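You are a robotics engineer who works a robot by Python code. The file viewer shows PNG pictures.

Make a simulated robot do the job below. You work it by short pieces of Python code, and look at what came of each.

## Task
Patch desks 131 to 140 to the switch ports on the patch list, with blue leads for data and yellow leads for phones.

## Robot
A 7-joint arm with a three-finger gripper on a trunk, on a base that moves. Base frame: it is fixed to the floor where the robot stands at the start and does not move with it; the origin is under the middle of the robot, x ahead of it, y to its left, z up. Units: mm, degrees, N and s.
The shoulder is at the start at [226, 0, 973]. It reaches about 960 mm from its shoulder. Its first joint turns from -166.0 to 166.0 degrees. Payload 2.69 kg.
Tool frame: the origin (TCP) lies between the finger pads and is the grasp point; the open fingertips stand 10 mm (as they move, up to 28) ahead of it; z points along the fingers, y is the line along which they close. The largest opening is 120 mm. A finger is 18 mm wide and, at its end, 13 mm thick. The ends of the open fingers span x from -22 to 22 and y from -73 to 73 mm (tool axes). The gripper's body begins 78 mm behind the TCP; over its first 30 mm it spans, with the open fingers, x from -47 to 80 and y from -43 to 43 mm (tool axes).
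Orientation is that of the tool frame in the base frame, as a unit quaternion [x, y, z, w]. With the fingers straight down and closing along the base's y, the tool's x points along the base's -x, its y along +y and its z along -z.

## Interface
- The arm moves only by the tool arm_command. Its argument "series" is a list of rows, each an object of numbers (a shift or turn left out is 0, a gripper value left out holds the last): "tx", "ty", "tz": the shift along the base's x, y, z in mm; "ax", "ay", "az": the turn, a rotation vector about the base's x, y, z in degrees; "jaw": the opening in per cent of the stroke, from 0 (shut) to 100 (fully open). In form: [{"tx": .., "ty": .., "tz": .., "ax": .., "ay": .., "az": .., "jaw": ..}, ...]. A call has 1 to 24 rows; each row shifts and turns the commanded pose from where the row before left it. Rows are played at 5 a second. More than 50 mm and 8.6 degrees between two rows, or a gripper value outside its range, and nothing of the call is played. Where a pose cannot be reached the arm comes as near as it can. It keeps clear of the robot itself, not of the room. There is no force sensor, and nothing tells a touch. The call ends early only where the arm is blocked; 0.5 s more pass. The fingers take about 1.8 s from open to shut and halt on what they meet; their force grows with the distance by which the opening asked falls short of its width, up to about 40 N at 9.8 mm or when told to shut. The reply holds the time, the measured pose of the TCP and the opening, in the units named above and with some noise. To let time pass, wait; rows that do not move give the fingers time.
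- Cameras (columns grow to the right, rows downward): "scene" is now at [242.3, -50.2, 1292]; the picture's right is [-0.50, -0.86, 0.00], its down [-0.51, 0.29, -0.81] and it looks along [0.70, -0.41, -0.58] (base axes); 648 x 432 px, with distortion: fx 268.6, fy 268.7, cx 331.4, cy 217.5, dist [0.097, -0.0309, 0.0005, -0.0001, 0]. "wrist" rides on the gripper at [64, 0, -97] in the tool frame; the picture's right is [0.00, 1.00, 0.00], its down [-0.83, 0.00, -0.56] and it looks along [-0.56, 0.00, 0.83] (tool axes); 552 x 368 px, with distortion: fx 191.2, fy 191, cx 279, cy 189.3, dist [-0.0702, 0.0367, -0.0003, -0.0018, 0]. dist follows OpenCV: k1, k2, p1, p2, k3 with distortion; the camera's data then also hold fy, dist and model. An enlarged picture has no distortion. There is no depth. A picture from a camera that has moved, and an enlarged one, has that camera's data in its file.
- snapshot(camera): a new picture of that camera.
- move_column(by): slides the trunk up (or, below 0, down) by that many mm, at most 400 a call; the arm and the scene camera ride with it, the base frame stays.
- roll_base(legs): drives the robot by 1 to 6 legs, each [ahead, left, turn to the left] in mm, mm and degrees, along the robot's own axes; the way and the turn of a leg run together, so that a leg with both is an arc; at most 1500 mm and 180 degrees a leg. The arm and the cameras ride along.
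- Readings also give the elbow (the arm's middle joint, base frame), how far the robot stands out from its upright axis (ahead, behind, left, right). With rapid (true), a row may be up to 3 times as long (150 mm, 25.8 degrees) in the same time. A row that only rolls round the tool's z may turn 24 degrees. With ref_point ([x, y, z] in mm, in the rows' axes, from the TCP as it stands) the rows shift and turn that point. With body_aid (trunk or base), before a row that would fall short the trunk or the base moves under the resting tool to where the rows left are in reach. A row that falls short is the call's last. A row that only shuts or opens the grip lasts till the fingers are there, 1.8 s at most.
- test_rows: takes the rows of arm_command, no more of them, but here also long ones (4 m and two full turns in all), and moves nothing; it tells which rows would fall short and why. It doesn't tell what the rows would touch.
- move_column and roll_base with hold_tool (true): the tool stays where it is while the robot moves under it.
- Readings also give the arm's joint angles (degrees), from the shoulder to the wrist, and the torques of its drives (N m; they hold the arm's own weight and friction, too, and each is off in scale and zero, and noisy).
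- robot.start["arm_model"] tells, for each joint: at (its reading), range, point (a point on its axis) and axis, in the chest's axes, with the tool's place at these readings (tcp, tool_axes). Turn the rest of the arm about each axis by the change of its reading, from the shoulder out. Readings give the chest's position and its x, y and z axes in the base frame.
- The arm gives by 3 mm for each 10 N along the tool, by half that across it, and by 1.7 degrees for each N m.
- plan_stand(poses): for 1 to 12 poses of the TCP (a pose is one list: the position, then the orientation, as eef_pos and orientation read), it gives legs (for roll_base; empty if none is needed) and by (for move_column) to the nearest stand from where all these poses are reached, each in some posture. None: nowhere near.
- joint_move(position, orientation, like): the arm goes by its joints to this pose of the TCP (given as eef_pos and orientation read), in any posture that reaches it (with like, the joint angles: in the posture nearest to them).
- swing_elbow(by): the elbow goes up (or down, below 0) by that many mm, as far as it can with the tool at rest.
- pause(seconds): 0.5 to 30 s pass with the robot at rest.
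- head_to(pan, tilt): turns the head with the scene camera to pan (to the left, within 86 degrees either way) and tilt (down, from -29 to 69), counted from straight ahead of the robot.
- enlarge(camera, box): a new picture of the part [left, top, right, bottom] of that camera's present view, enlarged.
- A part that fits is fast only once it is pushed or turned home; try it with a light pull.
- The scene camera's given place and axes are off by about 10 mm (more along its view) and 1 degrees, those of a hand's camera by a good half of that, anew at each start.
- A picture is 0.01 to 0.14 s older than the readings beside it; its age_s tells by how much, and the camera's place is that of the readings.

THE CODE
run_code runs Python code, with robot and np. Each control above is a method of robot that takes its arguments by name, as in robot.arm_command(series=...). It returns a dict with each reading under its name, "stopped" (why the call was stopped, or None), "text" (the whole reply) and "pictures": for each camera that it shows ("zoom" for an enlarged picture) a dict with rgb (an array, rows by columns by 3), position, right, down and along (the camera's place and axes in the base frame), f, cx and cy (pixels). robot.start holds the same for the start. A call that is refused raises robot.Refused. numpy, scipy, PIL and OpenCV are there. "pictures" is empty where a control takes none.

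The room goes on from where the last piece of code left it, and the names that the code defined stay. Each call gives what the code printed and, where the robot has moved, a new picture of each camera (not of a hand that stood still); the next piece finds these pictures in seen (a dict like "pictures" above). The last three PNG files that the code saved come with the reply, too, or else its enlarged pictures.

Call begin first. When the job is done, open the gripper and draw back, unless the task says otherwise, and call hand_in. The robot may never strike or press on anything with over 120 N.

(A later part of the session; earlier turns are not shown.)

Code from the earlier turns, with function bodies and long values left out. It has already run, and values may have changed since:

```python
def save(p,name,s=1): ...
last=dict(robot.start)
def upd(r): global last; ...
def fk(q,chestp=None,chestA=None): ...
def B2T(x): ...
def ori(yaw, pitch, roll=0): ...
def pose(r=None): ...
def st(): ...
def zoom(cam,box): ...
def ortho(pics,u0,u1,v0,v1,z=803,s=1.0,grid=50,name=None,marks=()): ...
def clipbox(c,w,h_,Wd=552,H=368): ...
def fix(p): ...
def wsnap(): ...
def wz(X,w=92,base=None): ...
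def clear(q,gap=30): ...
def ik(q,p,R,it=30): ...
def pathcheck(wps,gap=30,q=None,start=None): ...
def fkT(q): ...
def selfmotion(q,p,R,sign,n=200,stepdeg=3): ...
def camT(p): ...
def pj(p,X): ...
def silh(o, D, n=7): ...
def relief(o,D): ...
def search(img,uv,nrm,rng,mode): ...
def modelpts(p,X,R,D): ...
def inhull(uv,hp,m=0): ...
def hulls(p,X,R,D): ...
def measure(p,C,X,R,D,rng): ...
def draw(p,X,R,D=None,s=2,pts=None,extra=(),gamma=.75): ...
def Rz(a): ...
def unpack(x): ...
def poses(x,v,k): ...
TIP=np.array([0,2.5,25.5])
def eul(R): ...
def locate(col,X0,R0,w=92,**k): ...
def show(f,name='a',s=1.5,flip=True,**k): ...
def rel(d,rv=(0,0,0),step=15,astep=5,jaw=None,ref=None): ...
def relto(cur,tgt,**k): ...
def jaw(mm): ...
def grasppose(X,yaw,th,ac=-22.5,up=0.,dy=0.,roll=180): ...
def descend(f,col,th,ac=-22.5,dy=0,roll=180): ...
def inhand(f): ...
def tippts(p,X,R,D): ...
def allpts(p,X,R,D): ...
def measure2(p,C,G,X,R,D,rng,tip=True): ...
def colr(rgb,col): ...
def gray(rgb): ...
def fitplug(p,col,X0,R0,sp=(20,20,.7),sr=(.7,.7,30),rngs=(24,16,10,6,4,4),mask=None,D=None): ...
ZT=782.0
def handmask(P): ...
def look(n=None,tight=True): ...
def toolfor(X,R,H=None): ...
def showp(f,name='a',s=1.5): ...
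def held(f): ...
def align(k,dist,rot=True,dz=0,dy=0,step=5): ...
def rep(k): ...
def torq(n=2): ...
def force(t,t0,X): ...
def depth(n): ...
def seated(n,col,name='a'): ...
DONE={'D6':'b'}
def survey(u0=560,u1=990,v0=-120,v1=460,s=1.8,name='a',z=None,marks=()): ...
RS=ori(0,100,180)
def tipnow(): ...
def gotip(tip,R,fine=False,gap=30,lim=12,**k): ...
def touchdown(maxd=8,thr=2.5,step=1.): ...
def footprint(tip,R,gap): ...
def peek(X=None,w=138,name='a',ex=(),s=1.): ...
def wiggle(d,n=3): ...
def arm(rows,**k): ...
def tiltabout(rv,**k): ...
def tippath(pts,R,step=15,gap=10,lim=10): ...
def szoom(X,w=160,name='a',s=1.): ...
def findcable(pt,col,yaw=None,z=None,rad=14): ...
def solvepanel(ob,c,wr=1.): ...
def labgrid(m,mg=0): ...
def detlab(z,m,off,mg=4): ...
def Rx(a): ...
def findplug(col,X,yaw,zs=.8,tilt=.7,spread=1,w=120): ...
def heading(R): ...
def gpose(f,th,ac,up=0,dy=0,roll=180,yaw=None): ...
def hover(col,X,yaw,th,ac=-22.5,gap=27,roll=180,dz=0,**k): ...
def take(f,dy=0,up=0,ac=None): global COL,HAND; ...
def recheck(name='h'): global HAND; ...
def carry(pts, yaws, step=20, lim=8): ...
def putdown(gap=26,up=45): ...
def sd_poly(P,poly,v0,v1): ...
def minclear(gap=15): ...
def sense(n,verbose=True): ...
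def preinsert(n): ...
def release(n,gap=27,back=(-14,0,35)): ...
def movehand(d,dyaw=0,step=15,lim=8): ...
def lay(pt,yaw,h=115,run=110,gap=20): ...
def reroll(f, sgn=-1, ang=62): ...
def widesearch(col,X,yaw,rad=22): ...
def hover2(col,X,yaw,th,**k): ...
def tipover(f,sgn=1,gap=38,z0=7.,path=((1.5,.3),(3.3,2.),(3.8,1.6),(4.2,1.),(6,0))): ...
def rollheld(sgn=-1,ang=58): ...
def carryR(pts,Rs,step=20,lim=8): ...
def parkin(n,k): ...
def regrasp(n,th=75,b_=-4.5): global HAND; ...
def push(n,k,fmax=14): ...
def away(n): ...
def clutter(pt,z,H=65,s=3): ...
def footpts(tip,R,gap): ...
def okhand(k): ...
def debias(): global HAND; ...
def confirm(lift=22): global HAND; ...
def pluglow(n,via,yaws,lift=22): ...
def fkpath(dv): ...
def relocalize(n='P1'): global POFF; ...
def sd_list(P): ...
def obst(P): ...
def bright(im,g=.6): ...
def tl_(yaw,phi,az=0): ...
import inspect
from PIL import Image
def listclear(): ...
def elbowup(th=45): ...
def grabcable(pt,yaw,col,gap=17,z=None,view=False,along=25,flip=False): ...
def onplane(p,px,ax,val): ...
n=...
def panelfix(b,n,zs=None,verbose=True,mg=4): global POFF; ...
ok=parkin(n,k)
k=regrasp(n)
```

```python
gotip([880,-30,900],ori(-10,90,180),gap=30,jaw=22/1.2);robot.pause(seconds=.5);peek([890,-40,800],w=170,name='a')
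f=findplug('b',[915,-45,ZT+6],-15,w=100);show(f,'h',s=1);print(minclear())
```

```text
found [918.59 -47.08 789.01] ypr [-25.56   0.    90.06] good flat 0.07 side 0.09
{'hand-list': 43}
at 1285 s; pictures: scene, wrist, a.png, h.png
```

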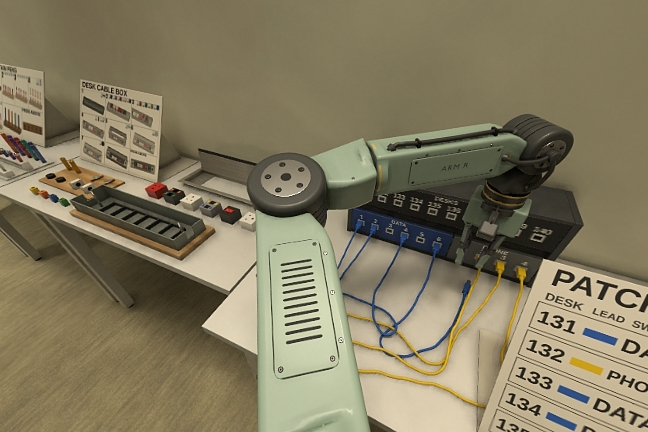

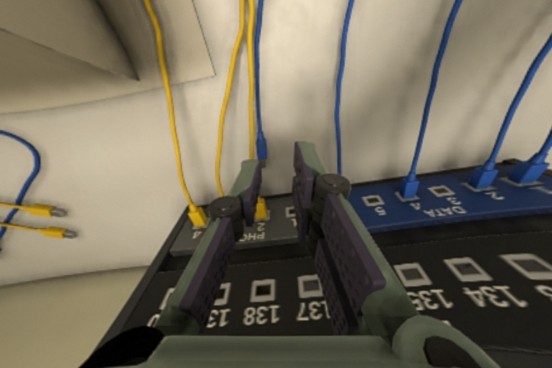

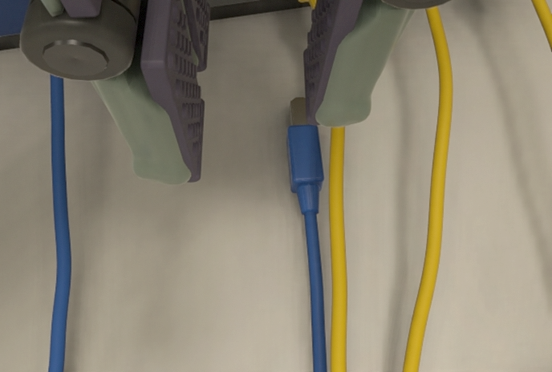

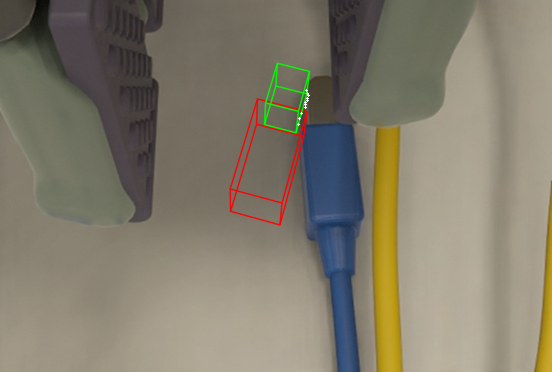

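```python
gotip([895,-25,862],ori(-5,90,180),gap=50,jaw=50/1.2);robot.pause(seconds=.8)
z=wz([900,-45,ZT+7],110);save(z['rgb'][::-1,::-1],'a')
X2,y2=widesearch('b',np.array([915,-52.]),-8);print(X2,y2)
f=findplug('b',[X2[0],X2[1],ZT+6],y2,w=100);show(f,'h',s=1);print(minclear())
```

```text
[912.46 -55.76] -7.834691222684114
found [912.41 -55.48 788.58] ypr [-7.53  0.02 89.45] good flat 0.38 side 0.58
{'hand-panel': 30}
at 1286 s; pictures: scene, wrist, a.png, h.png
```

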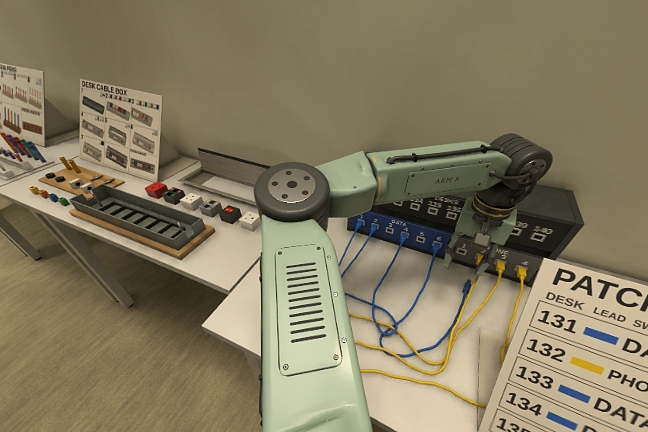

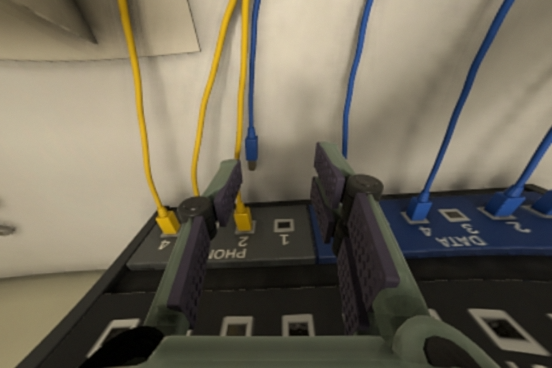

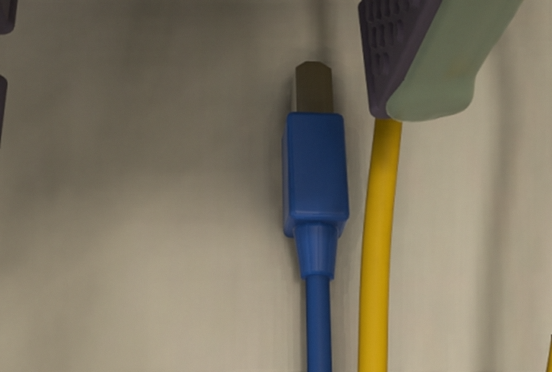

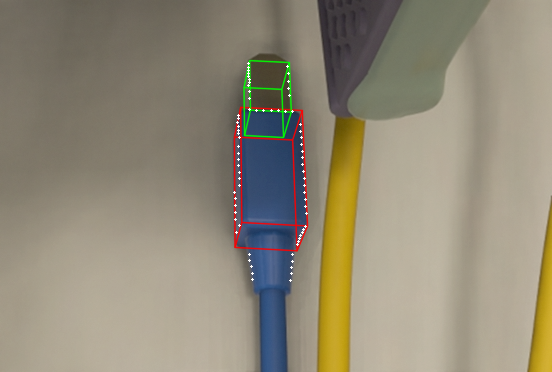

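```python
f.update(col='b',th=90,ac=-11,gap=21,roll=180,k={})
gs=gpose(f,90,-11,17);L=np.array([0,32.,0]);gl=(gs[0]+L,gs[1]);gh=(gl[0]+[0,0,45],gs[1])
print(pathcheck([gh,gl,gs,gpose(f,90,-11,0)],gap=21))
relto(f['tool'],gh,jaw=21/1.2);jaw(21);relto(gh,gl,step=10);t0=torq(1);relto(gl,gs,step=5);robot.pause(seconds=.5);print(force(torq(1),t0,f['X']),minclear())
peek([900,-55,800],w=130,name='a');z=szoom([920,-60,815],w=90,name='b')
```

```text
({'fore-panel': 39, 'wrist-panel': 26, 'hand-panel': 22, 'fing-table': -2}, array([-39.,  97.,  95.,  95., -96., -84., -48.]), 0.0)
[-0.14 -0.42  0.59] {'wrist-panel': 24, 'hand-panel': 21, 'fing-table': 16}
at 1292 s; pictures: scene, wrist, a.png, b.png
```

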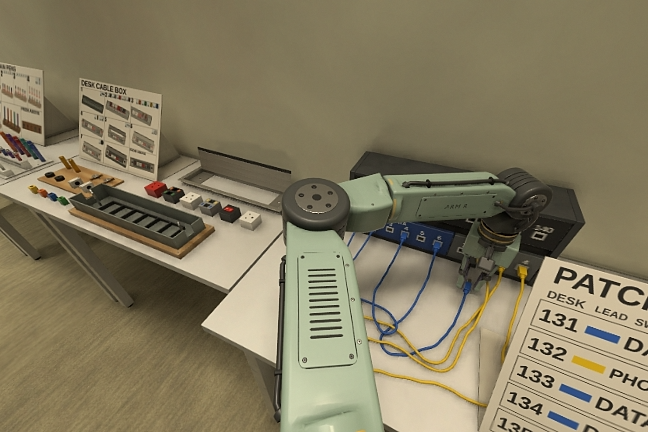

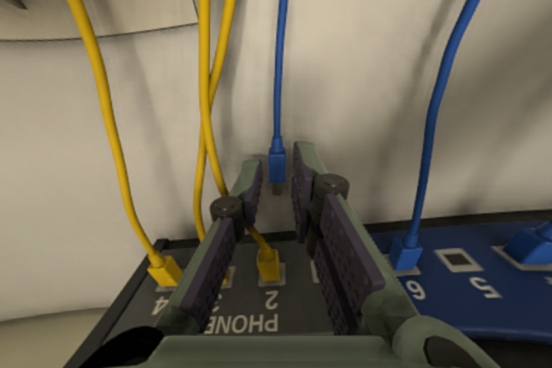

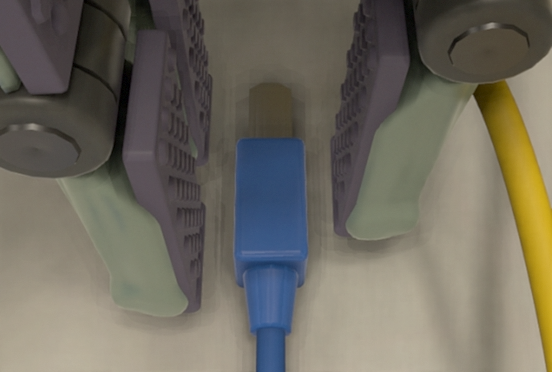

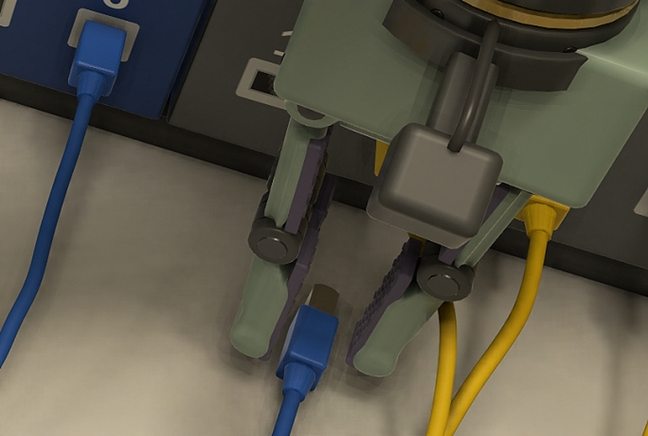

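```python
f2=findplug('b',f['X'],-7.5,w=100,spread=0);f2.update({k:f[k] for k in('col','th','ac','gap','roll','k')})
ok=take(f2,up=2.5);print(ok)
if ok:
    movehand([-5,30,8]);movehand([-15,15,50]);robot.pause(seconds=.5);k=recheck();z=szoom([860,-20,815],w=170,name='b')
```

```text
found [911.6  -55.73 789.07] ypr [-6.9  -0.09 90.12] good flat 0.22 side 0.75
took: F [-0.36 -0.11 -0.26] good 0.72 hand [-15.04  -0.66  22.14] gap 12.7
True
in hand shift [0.1  0.01 0.01] ypr [-7.52 -0.72 90.31] good 0.45 med 0.60 gap 12.7
rot in hand [-0.01 -0.13  0.68]
at 1300 s; pictures: scene, wrist, h.png, b.png
```

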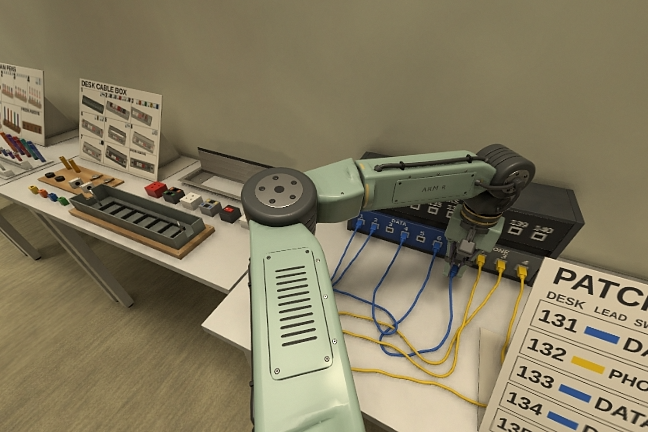

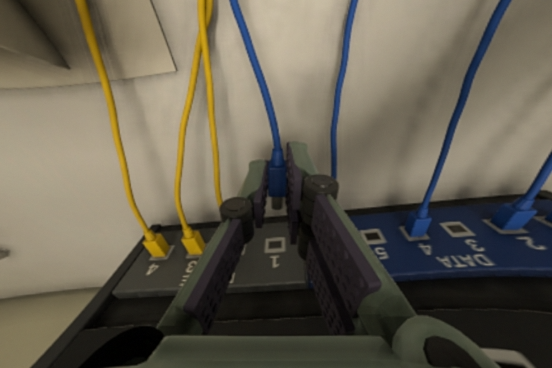

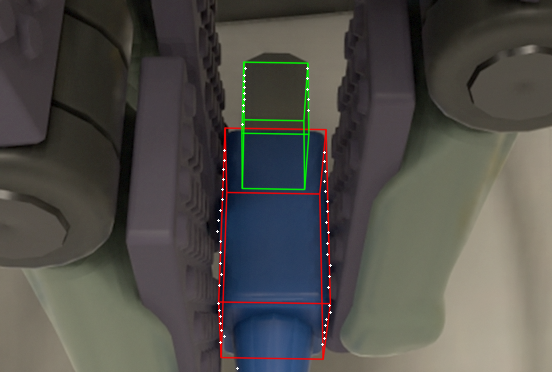

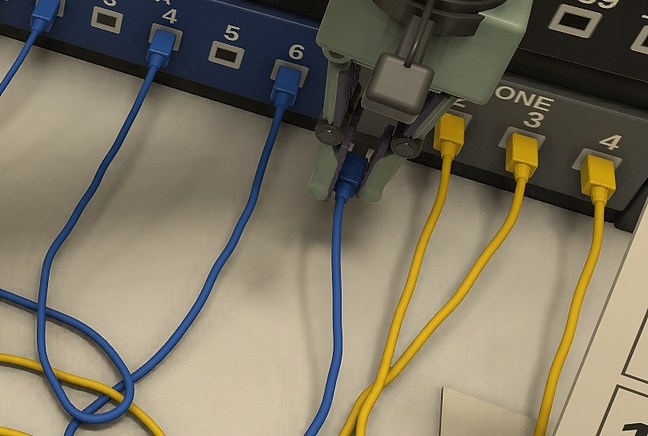

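```python
carry([[885,60,865],[870,140,865],[858,185,835],[858,185,ZT+14]],[10,25,38,38]);putdown(gap=22)
gotip([770,170,975],RS,jaw=100,gap=120);p=survey()
```

```text
touch after 9.0 F [ 0.46 -0.18 -6.49] tip [843.77 174.41 785.35]
at 1315 s; pictures: scene, wrist, a.png
```

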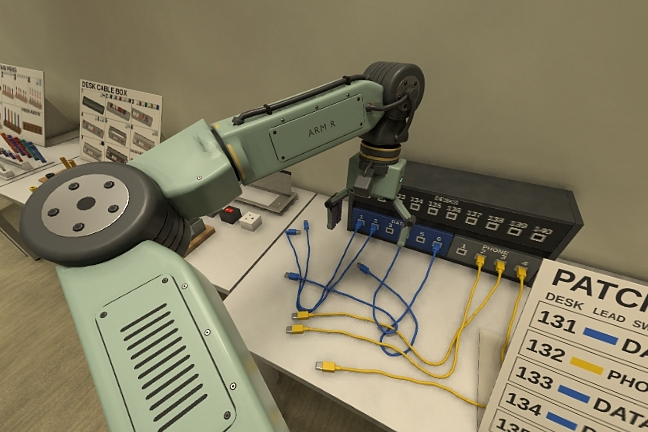

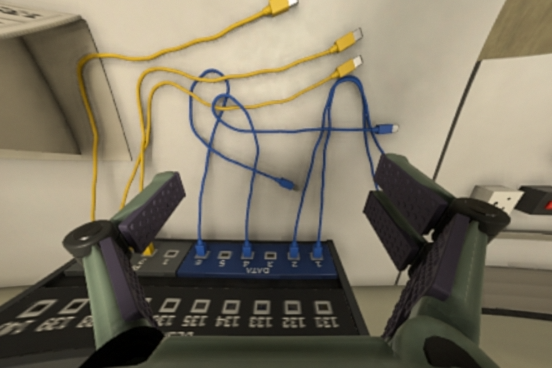

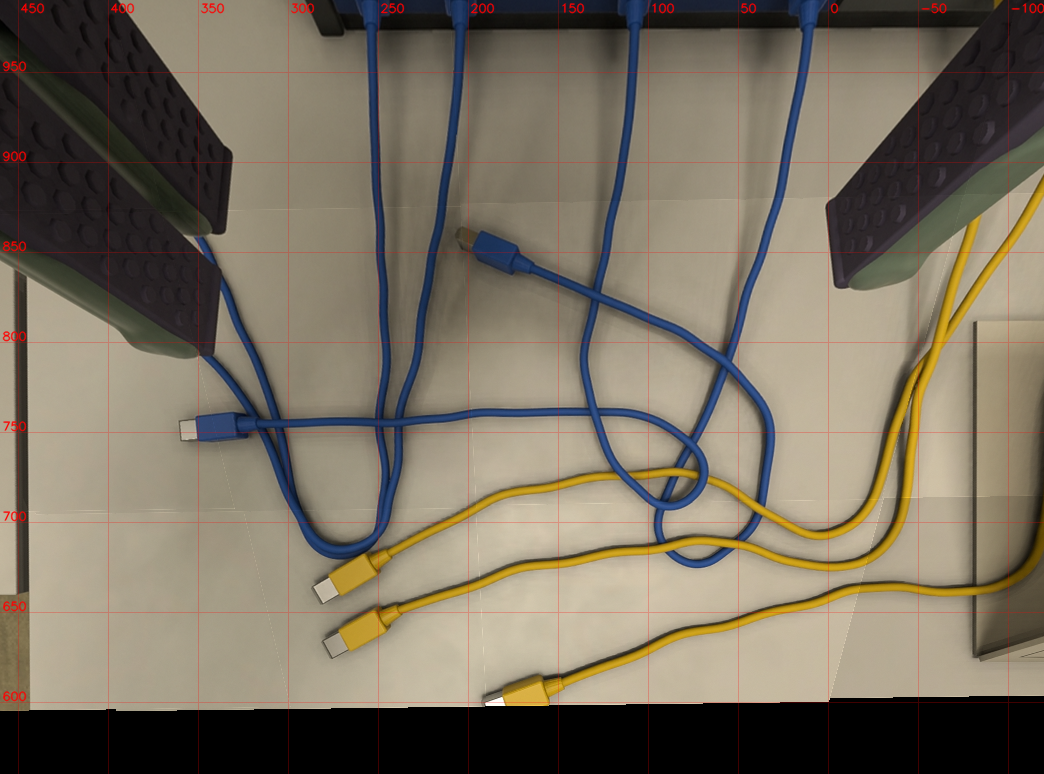

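```python
def baseright():
    tippath([[800,100,1150]],tl_(0,25),step=40,gap=60);elbowup(200)
    upd(robot.roll_base(legs=[[60,-270,0]]));robot.pause(seconds=.5);st();print(B2T(fk(last['joint angles'])[2])[1],minclear())
jaw(60);baseright()
R1=ori(-60,90,180);R2=ori(-118,90,180)
W=[(np.array([930,-300,1090.])-R1@TIP,R1),(np.array([930,-520,1000.])-R2@TIP,R2),(np.array([905,-598,ZT+45.])-R2@TIP,R2),(np.array([905,-598,ZT+3.])-R2@TIP,R2)]
for i in range(1,5): print(pathcheck(W[:i],gap=85))
upd(robot.head_to(pan=-10,tilt=42));Image.fromarray(wsnap()['rgb']).save('a.png')
```

```text
t 1320.8 pos [ 848.19 -168.42 1173.  ] z [ 0.42  0.01 -0.91] x [-0.91 -0.   -0.42] gap 60.0 q [-75.4, 115.2, 49.2, 107.5, -110.7, -99.3, -45.3] elb [ 533.47   56.98 1204.5 ]
[ 426.57 -240.42 1033.71] {}
({}, array([ -38.,  115.,   69.,   80., -113., -113.,    9.]), 0.0)
({'upper-list': 31}, array([ -10.,  107.,   76.,   74., -103., -107.,   50.]), 0.0)
({'upper-list': -44, 'fore-list': -34}, array([ -3.,  94.,  87.,  80., -94., -94.,  41.]), 0.0)
({'upper-list': -62, 'fore-list': -52, 'fing-table': 2}, array([ -4.,  91.,  89.,  81., -91., -91.,  41.]), 0.0)
at 1323 s; pictures: scene, wrist, a.png
```

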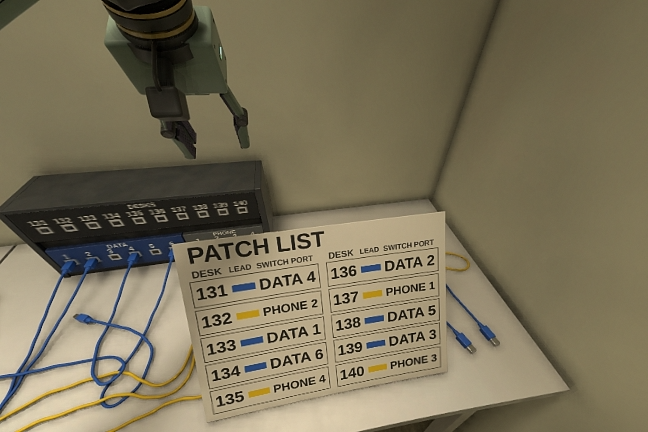

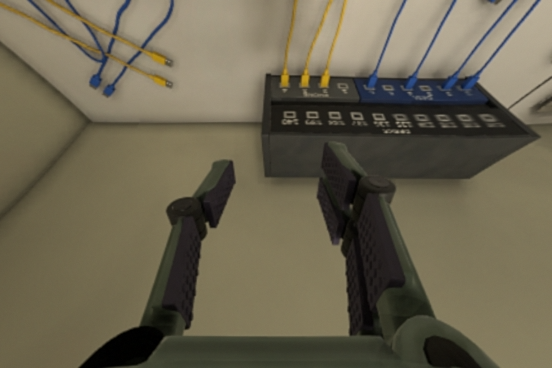

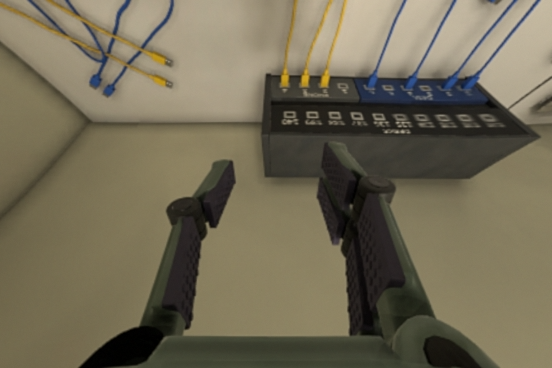

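```python
def bestelb(tip,R,q=None,gap=30):
    p=np.array(tip,float)-R@TIP;w,q0,e=pathcheck([(p,R)],gap=gap,q=q);q0,_=ik(q0,p,R)
    Q=np.vstack([selfmotion(q0,p,R,1,40),selfmotion(q0,p,R,-1,40)]);C=[clear(x,gap) for x in Q];s=[min(c['upper-list'],c['fore-list']) for c in C];i=int(np.argmax(s))
    return round(s[i]),Q[i].round(),B2T(fk(Q[i])[2])[3].round(),{a:round(b) for a,b in C[i].items() if b<40},round(e,3)
for tip,R in [([905,-598,ZT],R2),([905,-598,ZT+45],R2),([990,-445,ZT],ori(62,77,180)),([1010,-570,ZT],ori(-57,77,180)),([940,-560,ZT],ori(0,90,180)),([850,-520,ZT],ori(0,90,180)),([1000,-300,ZT],ori(0,77,180)),([900,-400,ZT],ori(-90,77,180))]:
    print(tip,bestelb(tip,R))
```

```text
[905, -598, 782.0] (29, array([  11.,  124.,  139.,   81., -140.,  -58.,   56.]), array([ 730., -326., 1210.]), {'fore-list': 29, 'fing-table': -1}, 0.0)
[905, -598, 827.0] (54, array([   6.,  123.,  128.,   80., -133.,  -66.,   53.]), array([ 735., -301., 1212.]), {}, 0.0)
[990, -445, 782.0] (53, array([   2.,  124.,  141.,   80., -128.,  -62., -118.]), array([ 741., -273., 1209.]), {'fing-table': -6}, 0.0)
[1010, -570, 782.0] (52, array([   7.,  122.,  146.,   74., -149.,  -46.,   12.]), array([ 742., -301., 1200.]), {'fing-table': -6}, 0.0)
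[940, -560, 782.0] (45, array([  10.,  124.,  144.,   77., -144.,  -58.,  -53.]), array([ 733., -318., 1210.]), {'fing-table': -1}, 0.0)
[850, -520, 782.0] (1, array([  -8.,  124.,  121.,  102., -122.,  -58.,  -75.]), array([ 738., -226., 1217.]), {'fore-list': 1, 'wrist-list': 18, 'hand-list': 28, 'fing-list': 10, 'fing-table': -1}, 0.0)
[1000, -300, 782.0] (37, array([ -33.,  124.,  124.,  100., -112.,  -48.,  -54.]), array([ 704.,  -98., 1217.]), {'fore-list': 37, 'fing-table': -6}, 0.0)
[900, -400, 782.0] (19, array([ -34.,  123.,  117.,  108., -128.,  -47.,   38.]), array([ 703.,  -94., 1215.]), {'fore-list': 19, 'fing-table': -6}, 0.0)
at 1323 s; pictures: none, as the robot has not moved
```

```python
GUARD=True
def elbowup(th=45):
    q=last['joint angles']
    if listclear()<th and q[1]<121.5 and q[2]<144.5: upd(robot.swing_elbow(by=120))
    return round(listclear())
_arm0=arm;NOSW=False
def arm(rows,**k):
    if not GUARD or NOSW or 'ref_point' in k: return _arm0(rows,**k)
    i=0;r=None
    while i<len(rows):
        c=elbowup(75);ch=rows[i:i+(6 if c>110 else 3 if c>45 else 2 if c>25 else 1)]
        if c<10 and sum(x.get('tz',0) for x in ch)<0: raise RuntimeError('too near the list %d'%c)
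        r=_arm0(ch,**k);i+=len(ch)
        if r.get('stopped'): break
    return r
def touchdown(maxd=8,thr=2.5,step=1.):
    global NOSW
    if GUARD: elbowup(75)
    t0=torq(2);d=0
    try:
        NOSW=True
        while d<maxd:
            if GUARD and listclear()<16: elbowup(75);t0=torq(2)
            rel([0,0,-step]);d+=step;t=torq(1);Fv=force(t,t0,pose()[0]+pose()[1]@TIP)
            if Fv[2]<-thr: break
    finally: NOSW=False
    print('touch after',d,'F',Fv,'tip',tipnow()[0]);return Fv
_pc=pathcheck
def pathcheck(wps,gap=30,q=None,start=None):
    w,q_,e=_pc(wps,gap,q,start)
    if GUARD:
        w={a:b for a,b in w.items() if a not in('upper-list','fore-list')}
    return w,q_,e
def bestelb(tip,R,q=None,gap=30):
    p=np.array(tip,float)-R@TIP;w,q0,e=_pc([(p,R)],gap=gap,q=q);q0,_=ik(q0,p,R)
    Q=np.vstack([selfmotion(q0,p,R,1,40),selfmotion(q0,p,R,-1,40)]);C=[clear(x,gap) for x in Q];s=[min(c['upper-list'],c['fore-list']) for c in C];i=int(np.argmax(s))
    return round(s[i]),Q[i].round(),{a:round(b) for a,b in C[i].items() if b<40},round(e,3)
tippath([[930,-300,1090]],R1,step=30,gap=60);st();tippath([[935,-480,980]],ori(-100,90,180),step=30,gap=60);jaw(120);st();print(listclear())
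p=survey(740,1110,-702,-280,s=2.4)
```

```text
t 1326.8 pos [ 928.75 -301.57 1115.2 ] z [-0.  0. -1.] x [-0.5   0.87  0.  ] gap 60.0 q [-38.1, 114.2, 68.4, 80.2, -112.2, -113.7, 8.4] elb [ 701.39  -66.84 1197.2 ]
t 1332.7 pos [ 932.86 -480.14 1006.  ] z [ 0. -0. -1.] x [ 0.17  0.98 -0.  ] gap 119.6 q [-17.8, 122.9, 97.3, 80.4, -123.7, -89.0, 39.7] elb [ 728.43 -181.23 1228.2 ]
112.24599320940513
at 1333 s; pictures: scene, wrist, a.png
```

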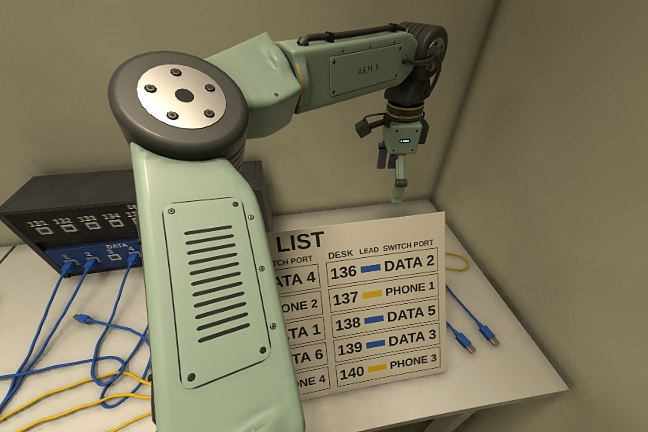

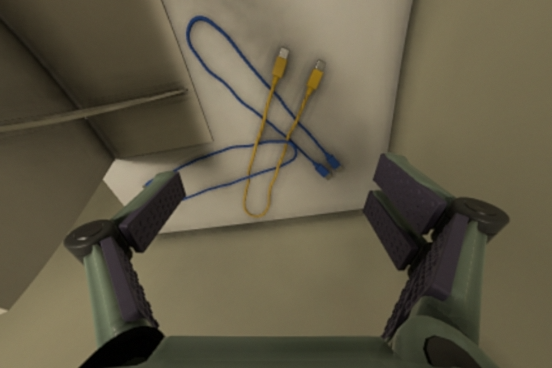

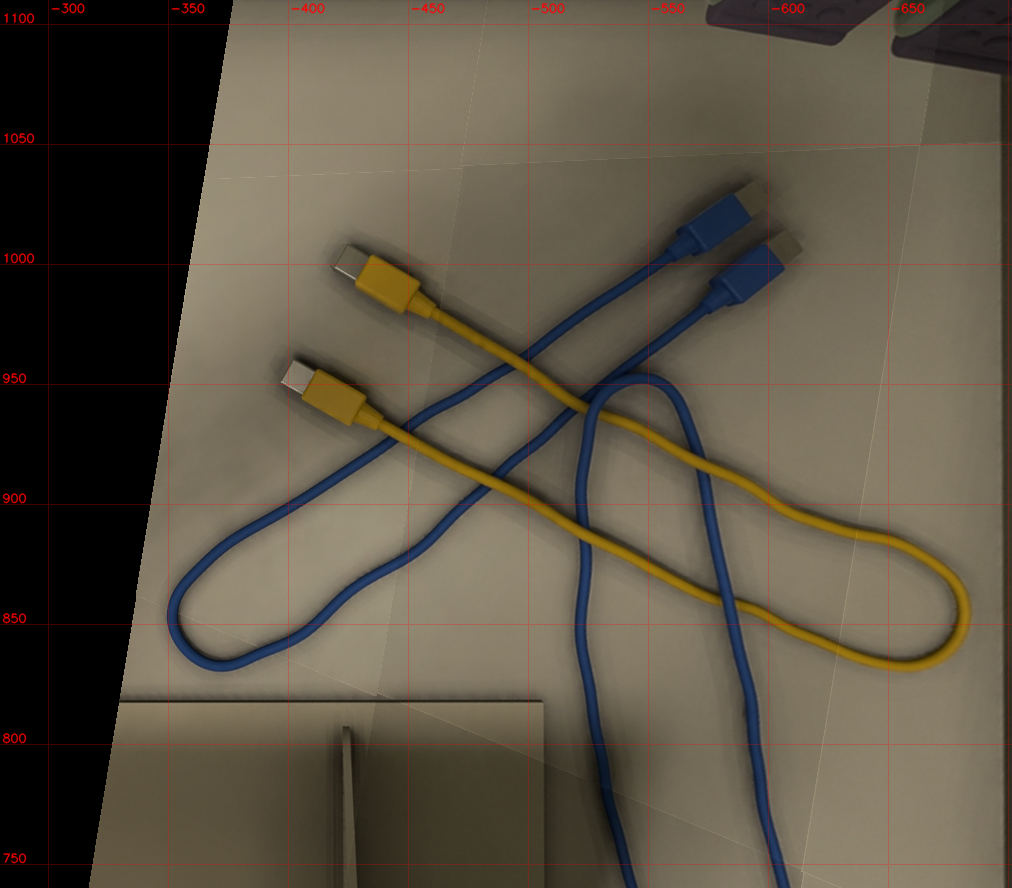

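```python
tippath([[905,-590,900]],R2,step=30,gap=85)
ok=grabcable([897,-610],-115,'y',along=14);st();print(ok,minclear())
if ok:
    movehand([5,10,60],step=15);movehand([10,25,70],step=15);st();print(minclear())
Image.fromarray(wsnap()['rgb']).resize((1104,736)).save('a.png')
```

```text
cable (np.float64(3.460190818023219), array([ 896.22, -611.07]), np.float64(-116.1237541392605), np.float64(3.615989378631976))
touch after 7.0 F [-1.27 -0.4  -4.99] tip [ 897.1  -612.32  781.52]
gap 3.1 listclear 39 26 28 25
t 1353.3 pos [ 895.91 -610.6   807.8 ] z [ 0.  0. -1.] x [0.45 0.89 0.  ] gap 3.1 q [12.7, 122.6, 137.8, 79.9, -138.3, -58.7, 52.9] elb [ 729.54 -334.7  1206.5 ]
True {'fore-list': 25, 'fore-wall': 35, 'wrist-wall': 42, 'hand-wall': 38, 'fing-table': -2}
t 1357.8 pos [ 910.06 -575.75  935.7 ] z [ 0.  0. -1.] x [0.45 0.89 0.01] gap 2.9 q [-4.0, 118.2, 104.8, 78.1, -120.6, -83.0, 48.0] elb [ 749.56 -254.38 1197.2 ]
{}
at 1358 s; pictures: scene, wrist, a.png
```

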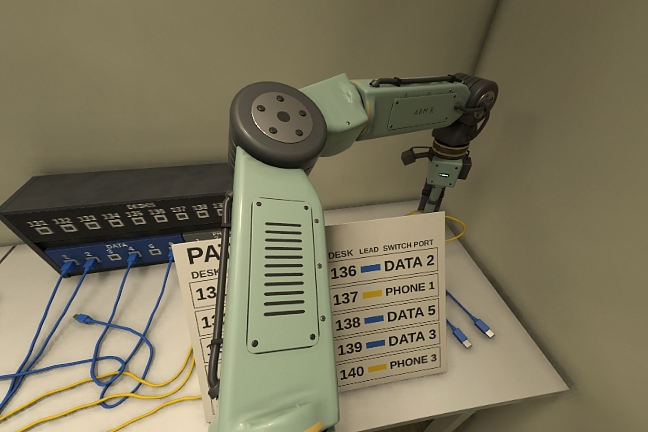

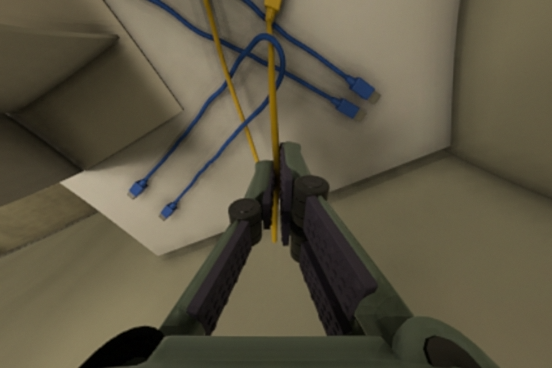

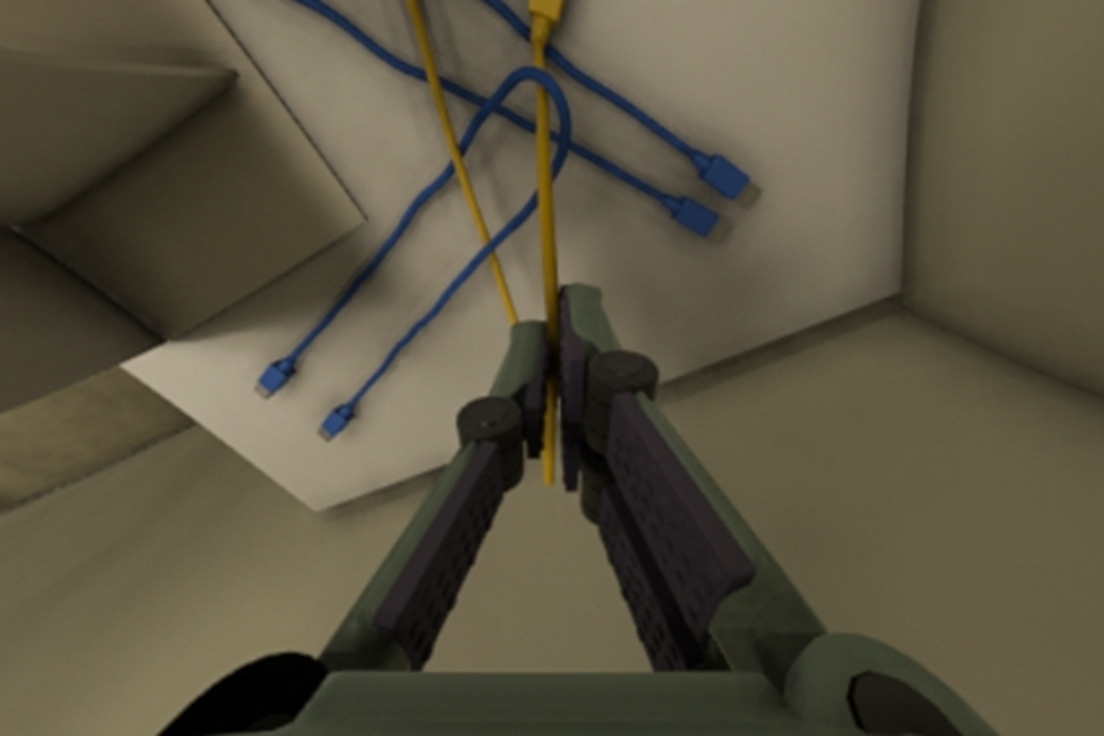

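```python
movehand([5,10,90],step=12);robot.pause(seconds=1);st();print(minclear())
Image.fromarray(wsnap()['rgb']).resize((1104,736)).save('a.png')
```

```text
t 1362.5 pos [ 916.06 -566.81 1026.2 ] z [ 0.01  0.   -1.  ] x [0.45 0.89 0.  ] gap 2.9 q [-4.0, 122.5, 99.5, 70.4, -123.3, -92.8, 51.9] elb [ 733.32 -258.85 1220.7 ]
{}
at 1365 s; pictures: scene, wrist, a.png
```

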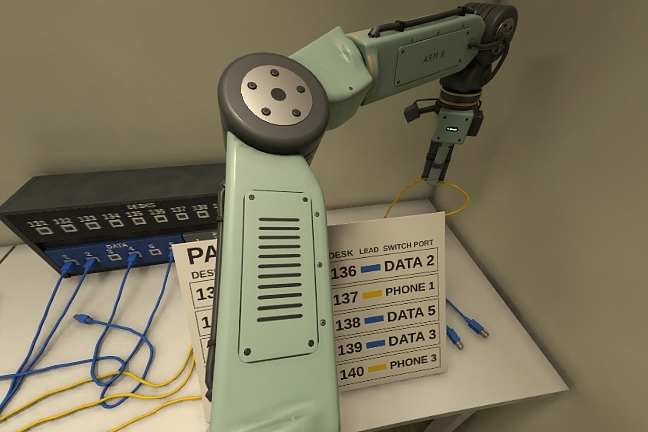

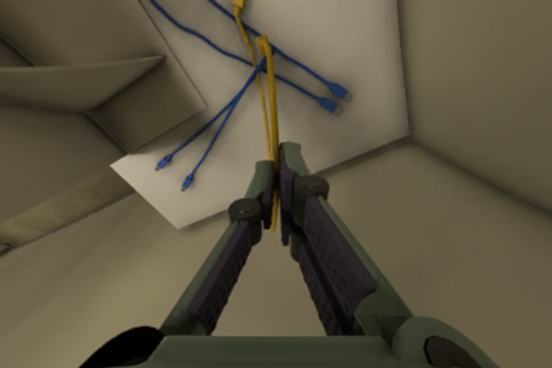

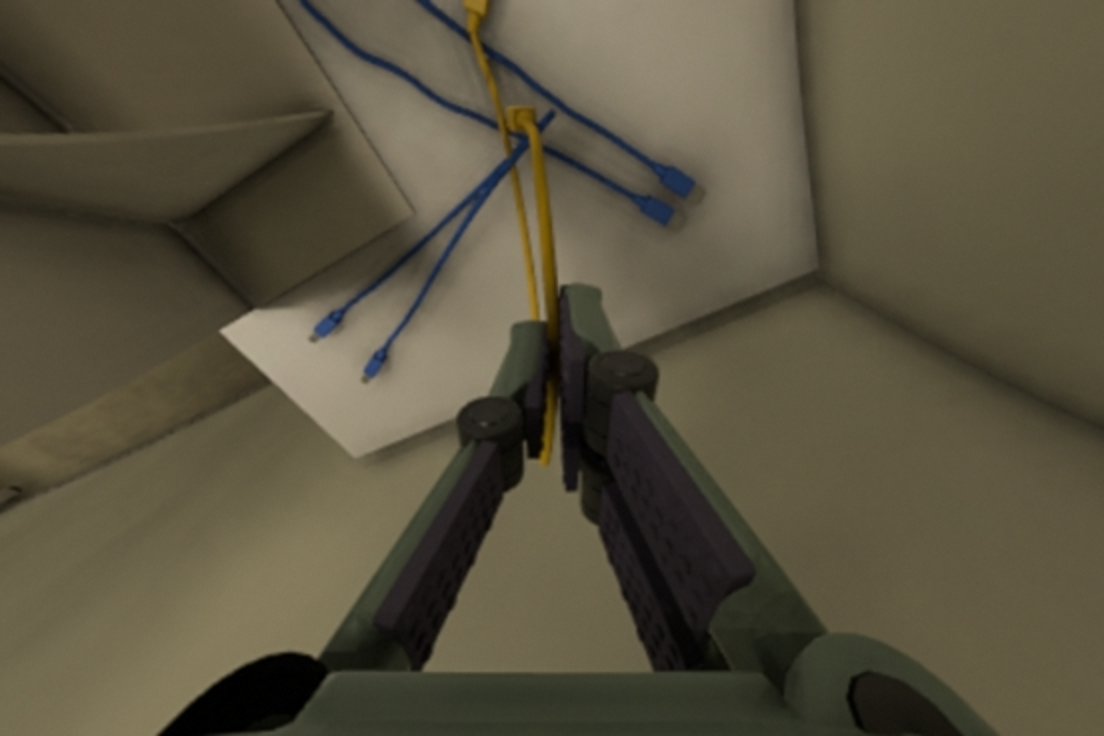

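```python
y0=-116
tippath([[900,-585,1070],[895,-590,1130]],[ori(y0,90,180),tl_(y0,15,az=-30)],step=12);robot.pause(seconds=1);st();print(minclear())
Image.fromarray(wsnap()['rgb']).resize((1104,736)).save('a.png')
```

```text
t 1373.0 pos [ 888.34 -583.95 1152.9 ] z [ 0.22 -0.13 -0.97] x [ 0.44  0.9  -0.03] gap 2.9 q [-6.2, 120.1, 72.4, 73.5, -105.3, -102.5, 41.4] elb [ 734.53 -241.4  1225.1 ]
{}
at 1374 s; pictures: scene, wrist, a.png
```

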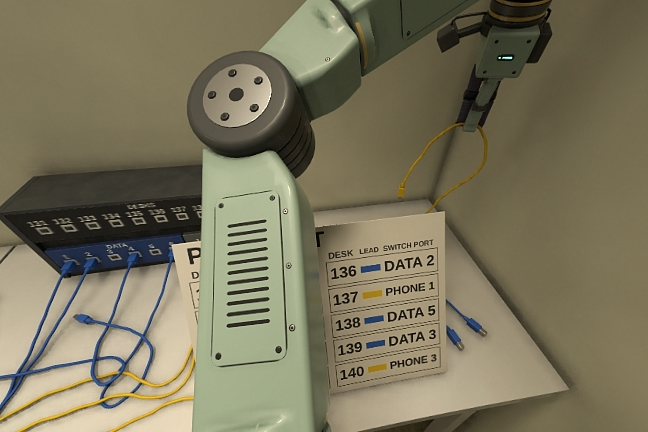

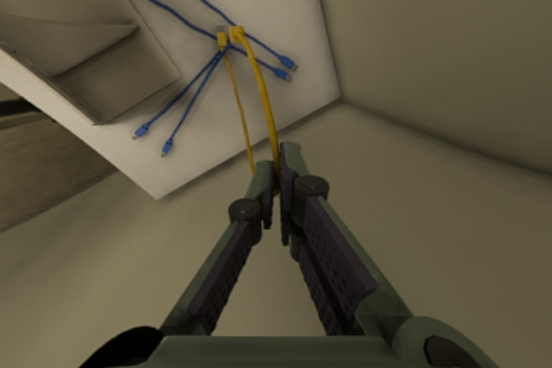

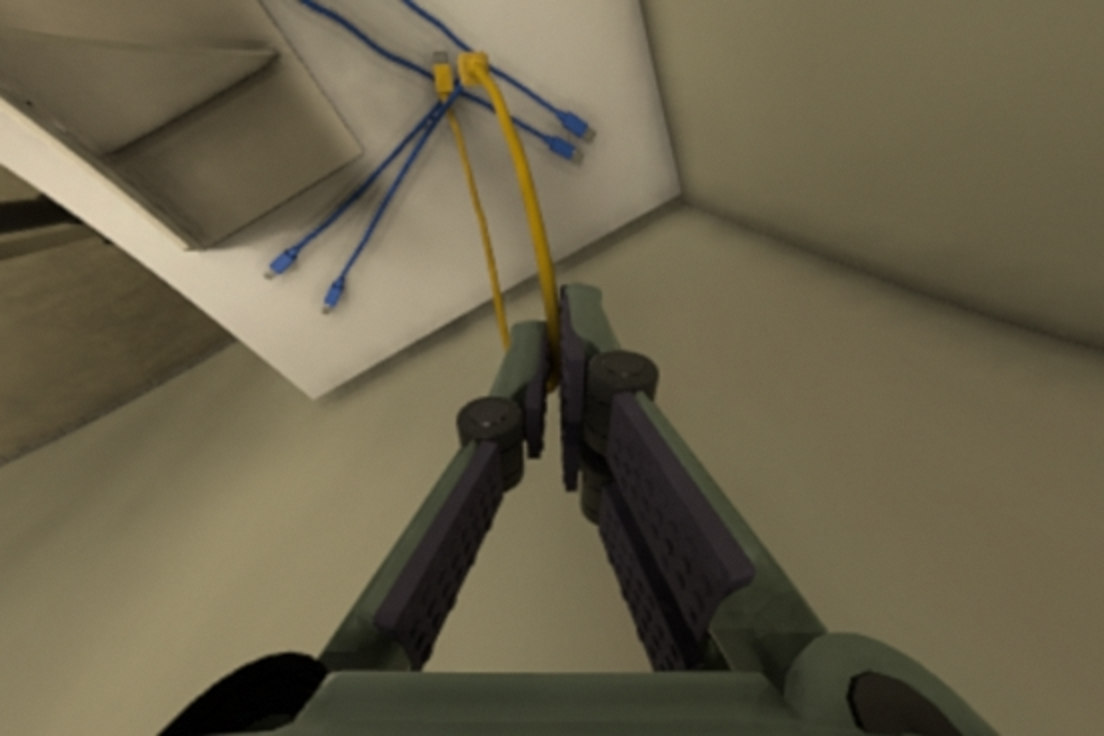

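```python
tippath([[890,-595,1215]],[tl_(y0,32,az=-30)],step=10);robot.pause(seconds=1);st();print(minclear())
b=wsnap();z=wz([880,-560,820],170,base=b);save(z['rgb'],'a',1.5)
```

```text
t 1378.2 pos [ 874.37 -588.66 1234.6 ] z [ 0.46 -0.26 -0.85] x [ 0.44  0.9  -0.03] gap 2.9 q [-7.8, 120.4, 59.3, 79.6, -91.4, -102.7, 37.9] elb [ 729.98 -231.93 1233.4 ]
{}
at 1380 s; pictures: scene, wrist, a.png
```

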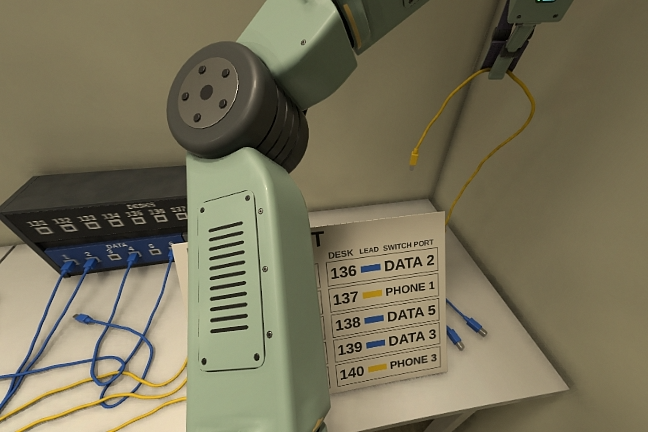

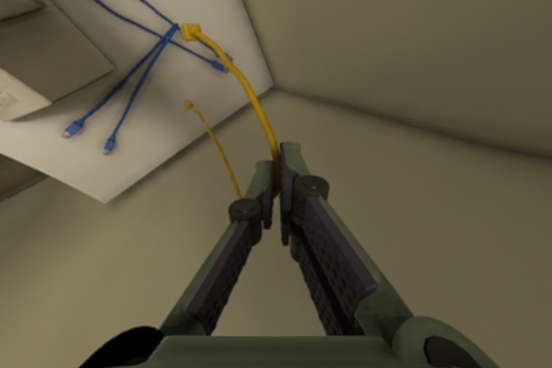

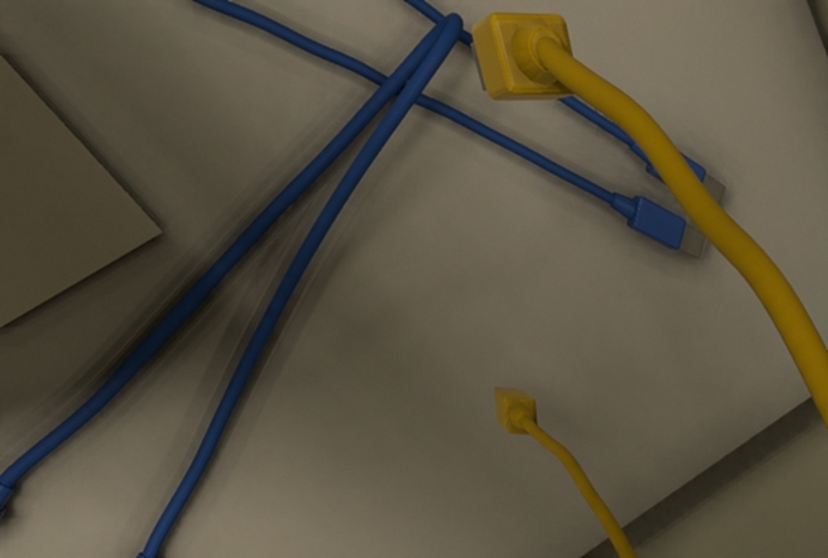

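```python
yy=-120
tippath([[930,-480,1250],[985,-285,1235],[985,-275,1195]],[tl_(yy,36,az=-15),tl_(yy,36),tl_(yy,32)],step=18);robot.pause(seconds=2);st();print(minclear())
b=wsnap();save(b['rgb'],'a',2)
```

```text
t 1387.3 pos [ 970.49 -273.19 1215.9 ] z [ 0.53 -0.01 -0.85] x [0.43 0.87 0.26] gap 2.9 q [-42.5, 111.9, 50.9, 87.5, -86.8, -107.6, 72.3] elb [ 685.47  -41.76 1187.3 ]
{}
at 1390 s; pictures: scene, wrist, a.png
```

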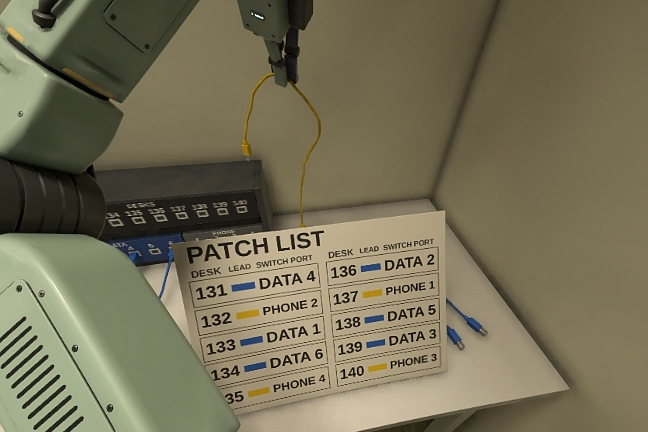

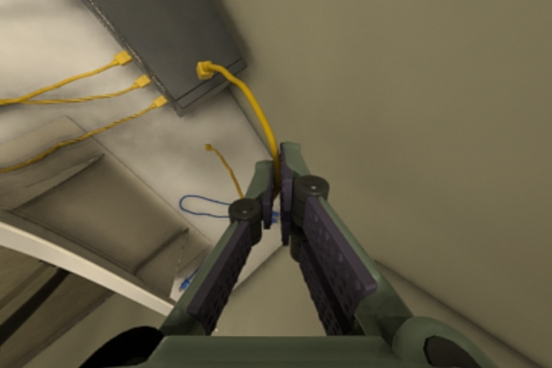

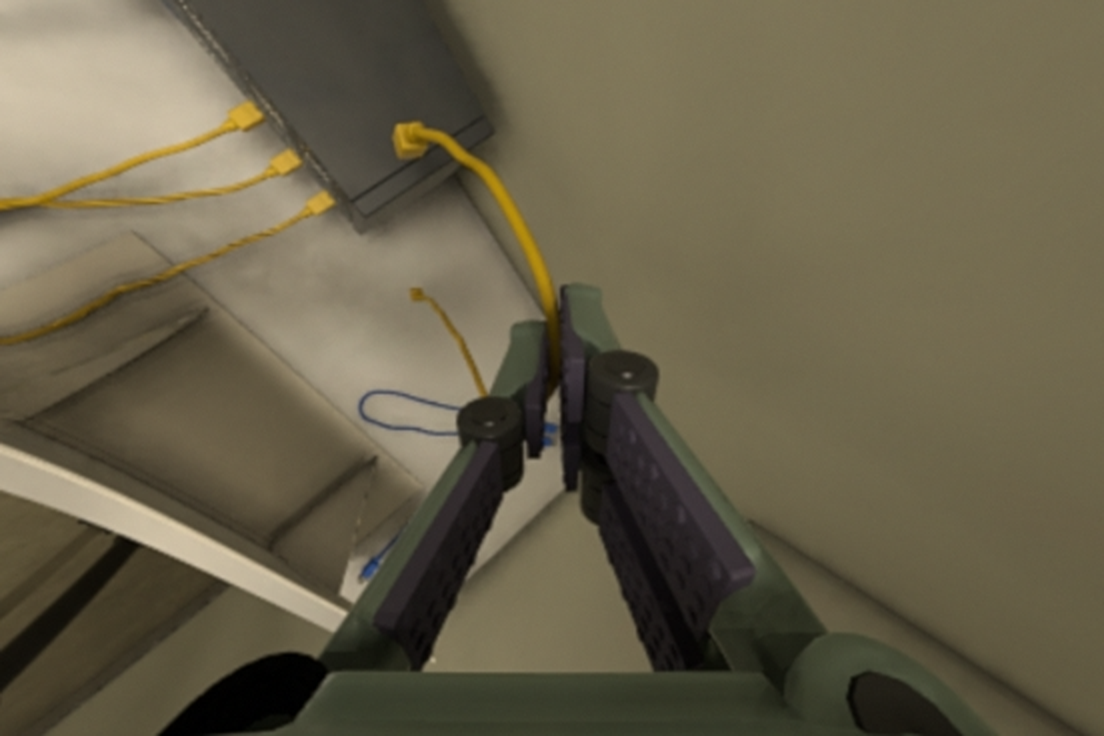

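```python
z1=fix(zoom('wrist',clipbox((208,147),92,61)));z2=fix(zoom('wrist',clipbox((206,70),92,61)))
print(onplane(b,(208,147),2,ZT+15),onplane(b,(204,71),2,1040))
im=ortho([z1],930,1030,-330,-230,z=ZT+35,s=6,grid=0);save(im,'a');save(z2['rgb'],'b')
```

```text
[ 984.46 -286.72  797.  ] [1022.9  -179.22 1040.  ]
at 1390 s; pictures: a.png, b.png
```

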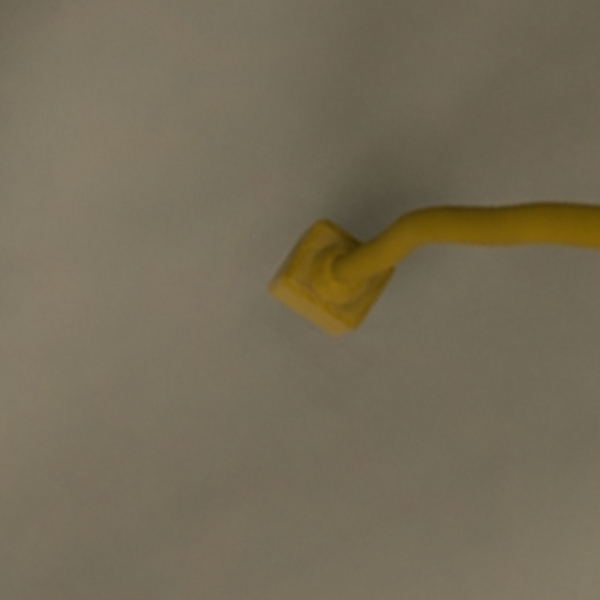

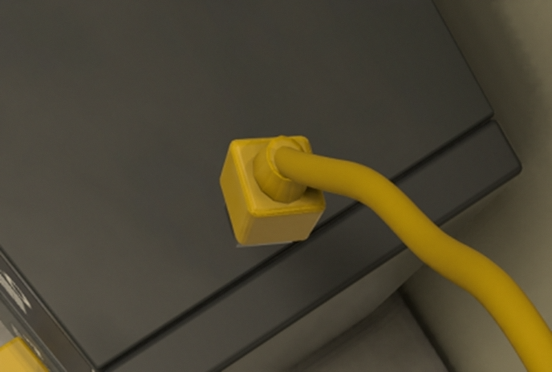

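```python
tippath([[965,-268,1200],[965,-268,1180],[1003,-305,1162],[1015,-345,1130],[1005,-420,1050],[995,-450,1000]],[tl_(yy,32),tl_(yy,30),tl_(yy,28),tl_(yy,22),tl_(-112,10),tl_(-105,3)],step=14);robot.pause(seconds=1);st();print(minclear())
b=wsnap();save(b['rgb'],'a',2)
```

```text
t 1402.4 pos [ 989.15 -447.9  1025.6 ] z [ 0.05  0.01 -1.  ] x [0.26 0.97 0.02] gap 2.9 q [-17.2, 114.9, 88.5, 69.8, -110.5, -98.1, 50.4] elb [ 748.91 -177.79 1185.1 ]
{}
at 1404 s; pictures: scene, wrist, a.png
```

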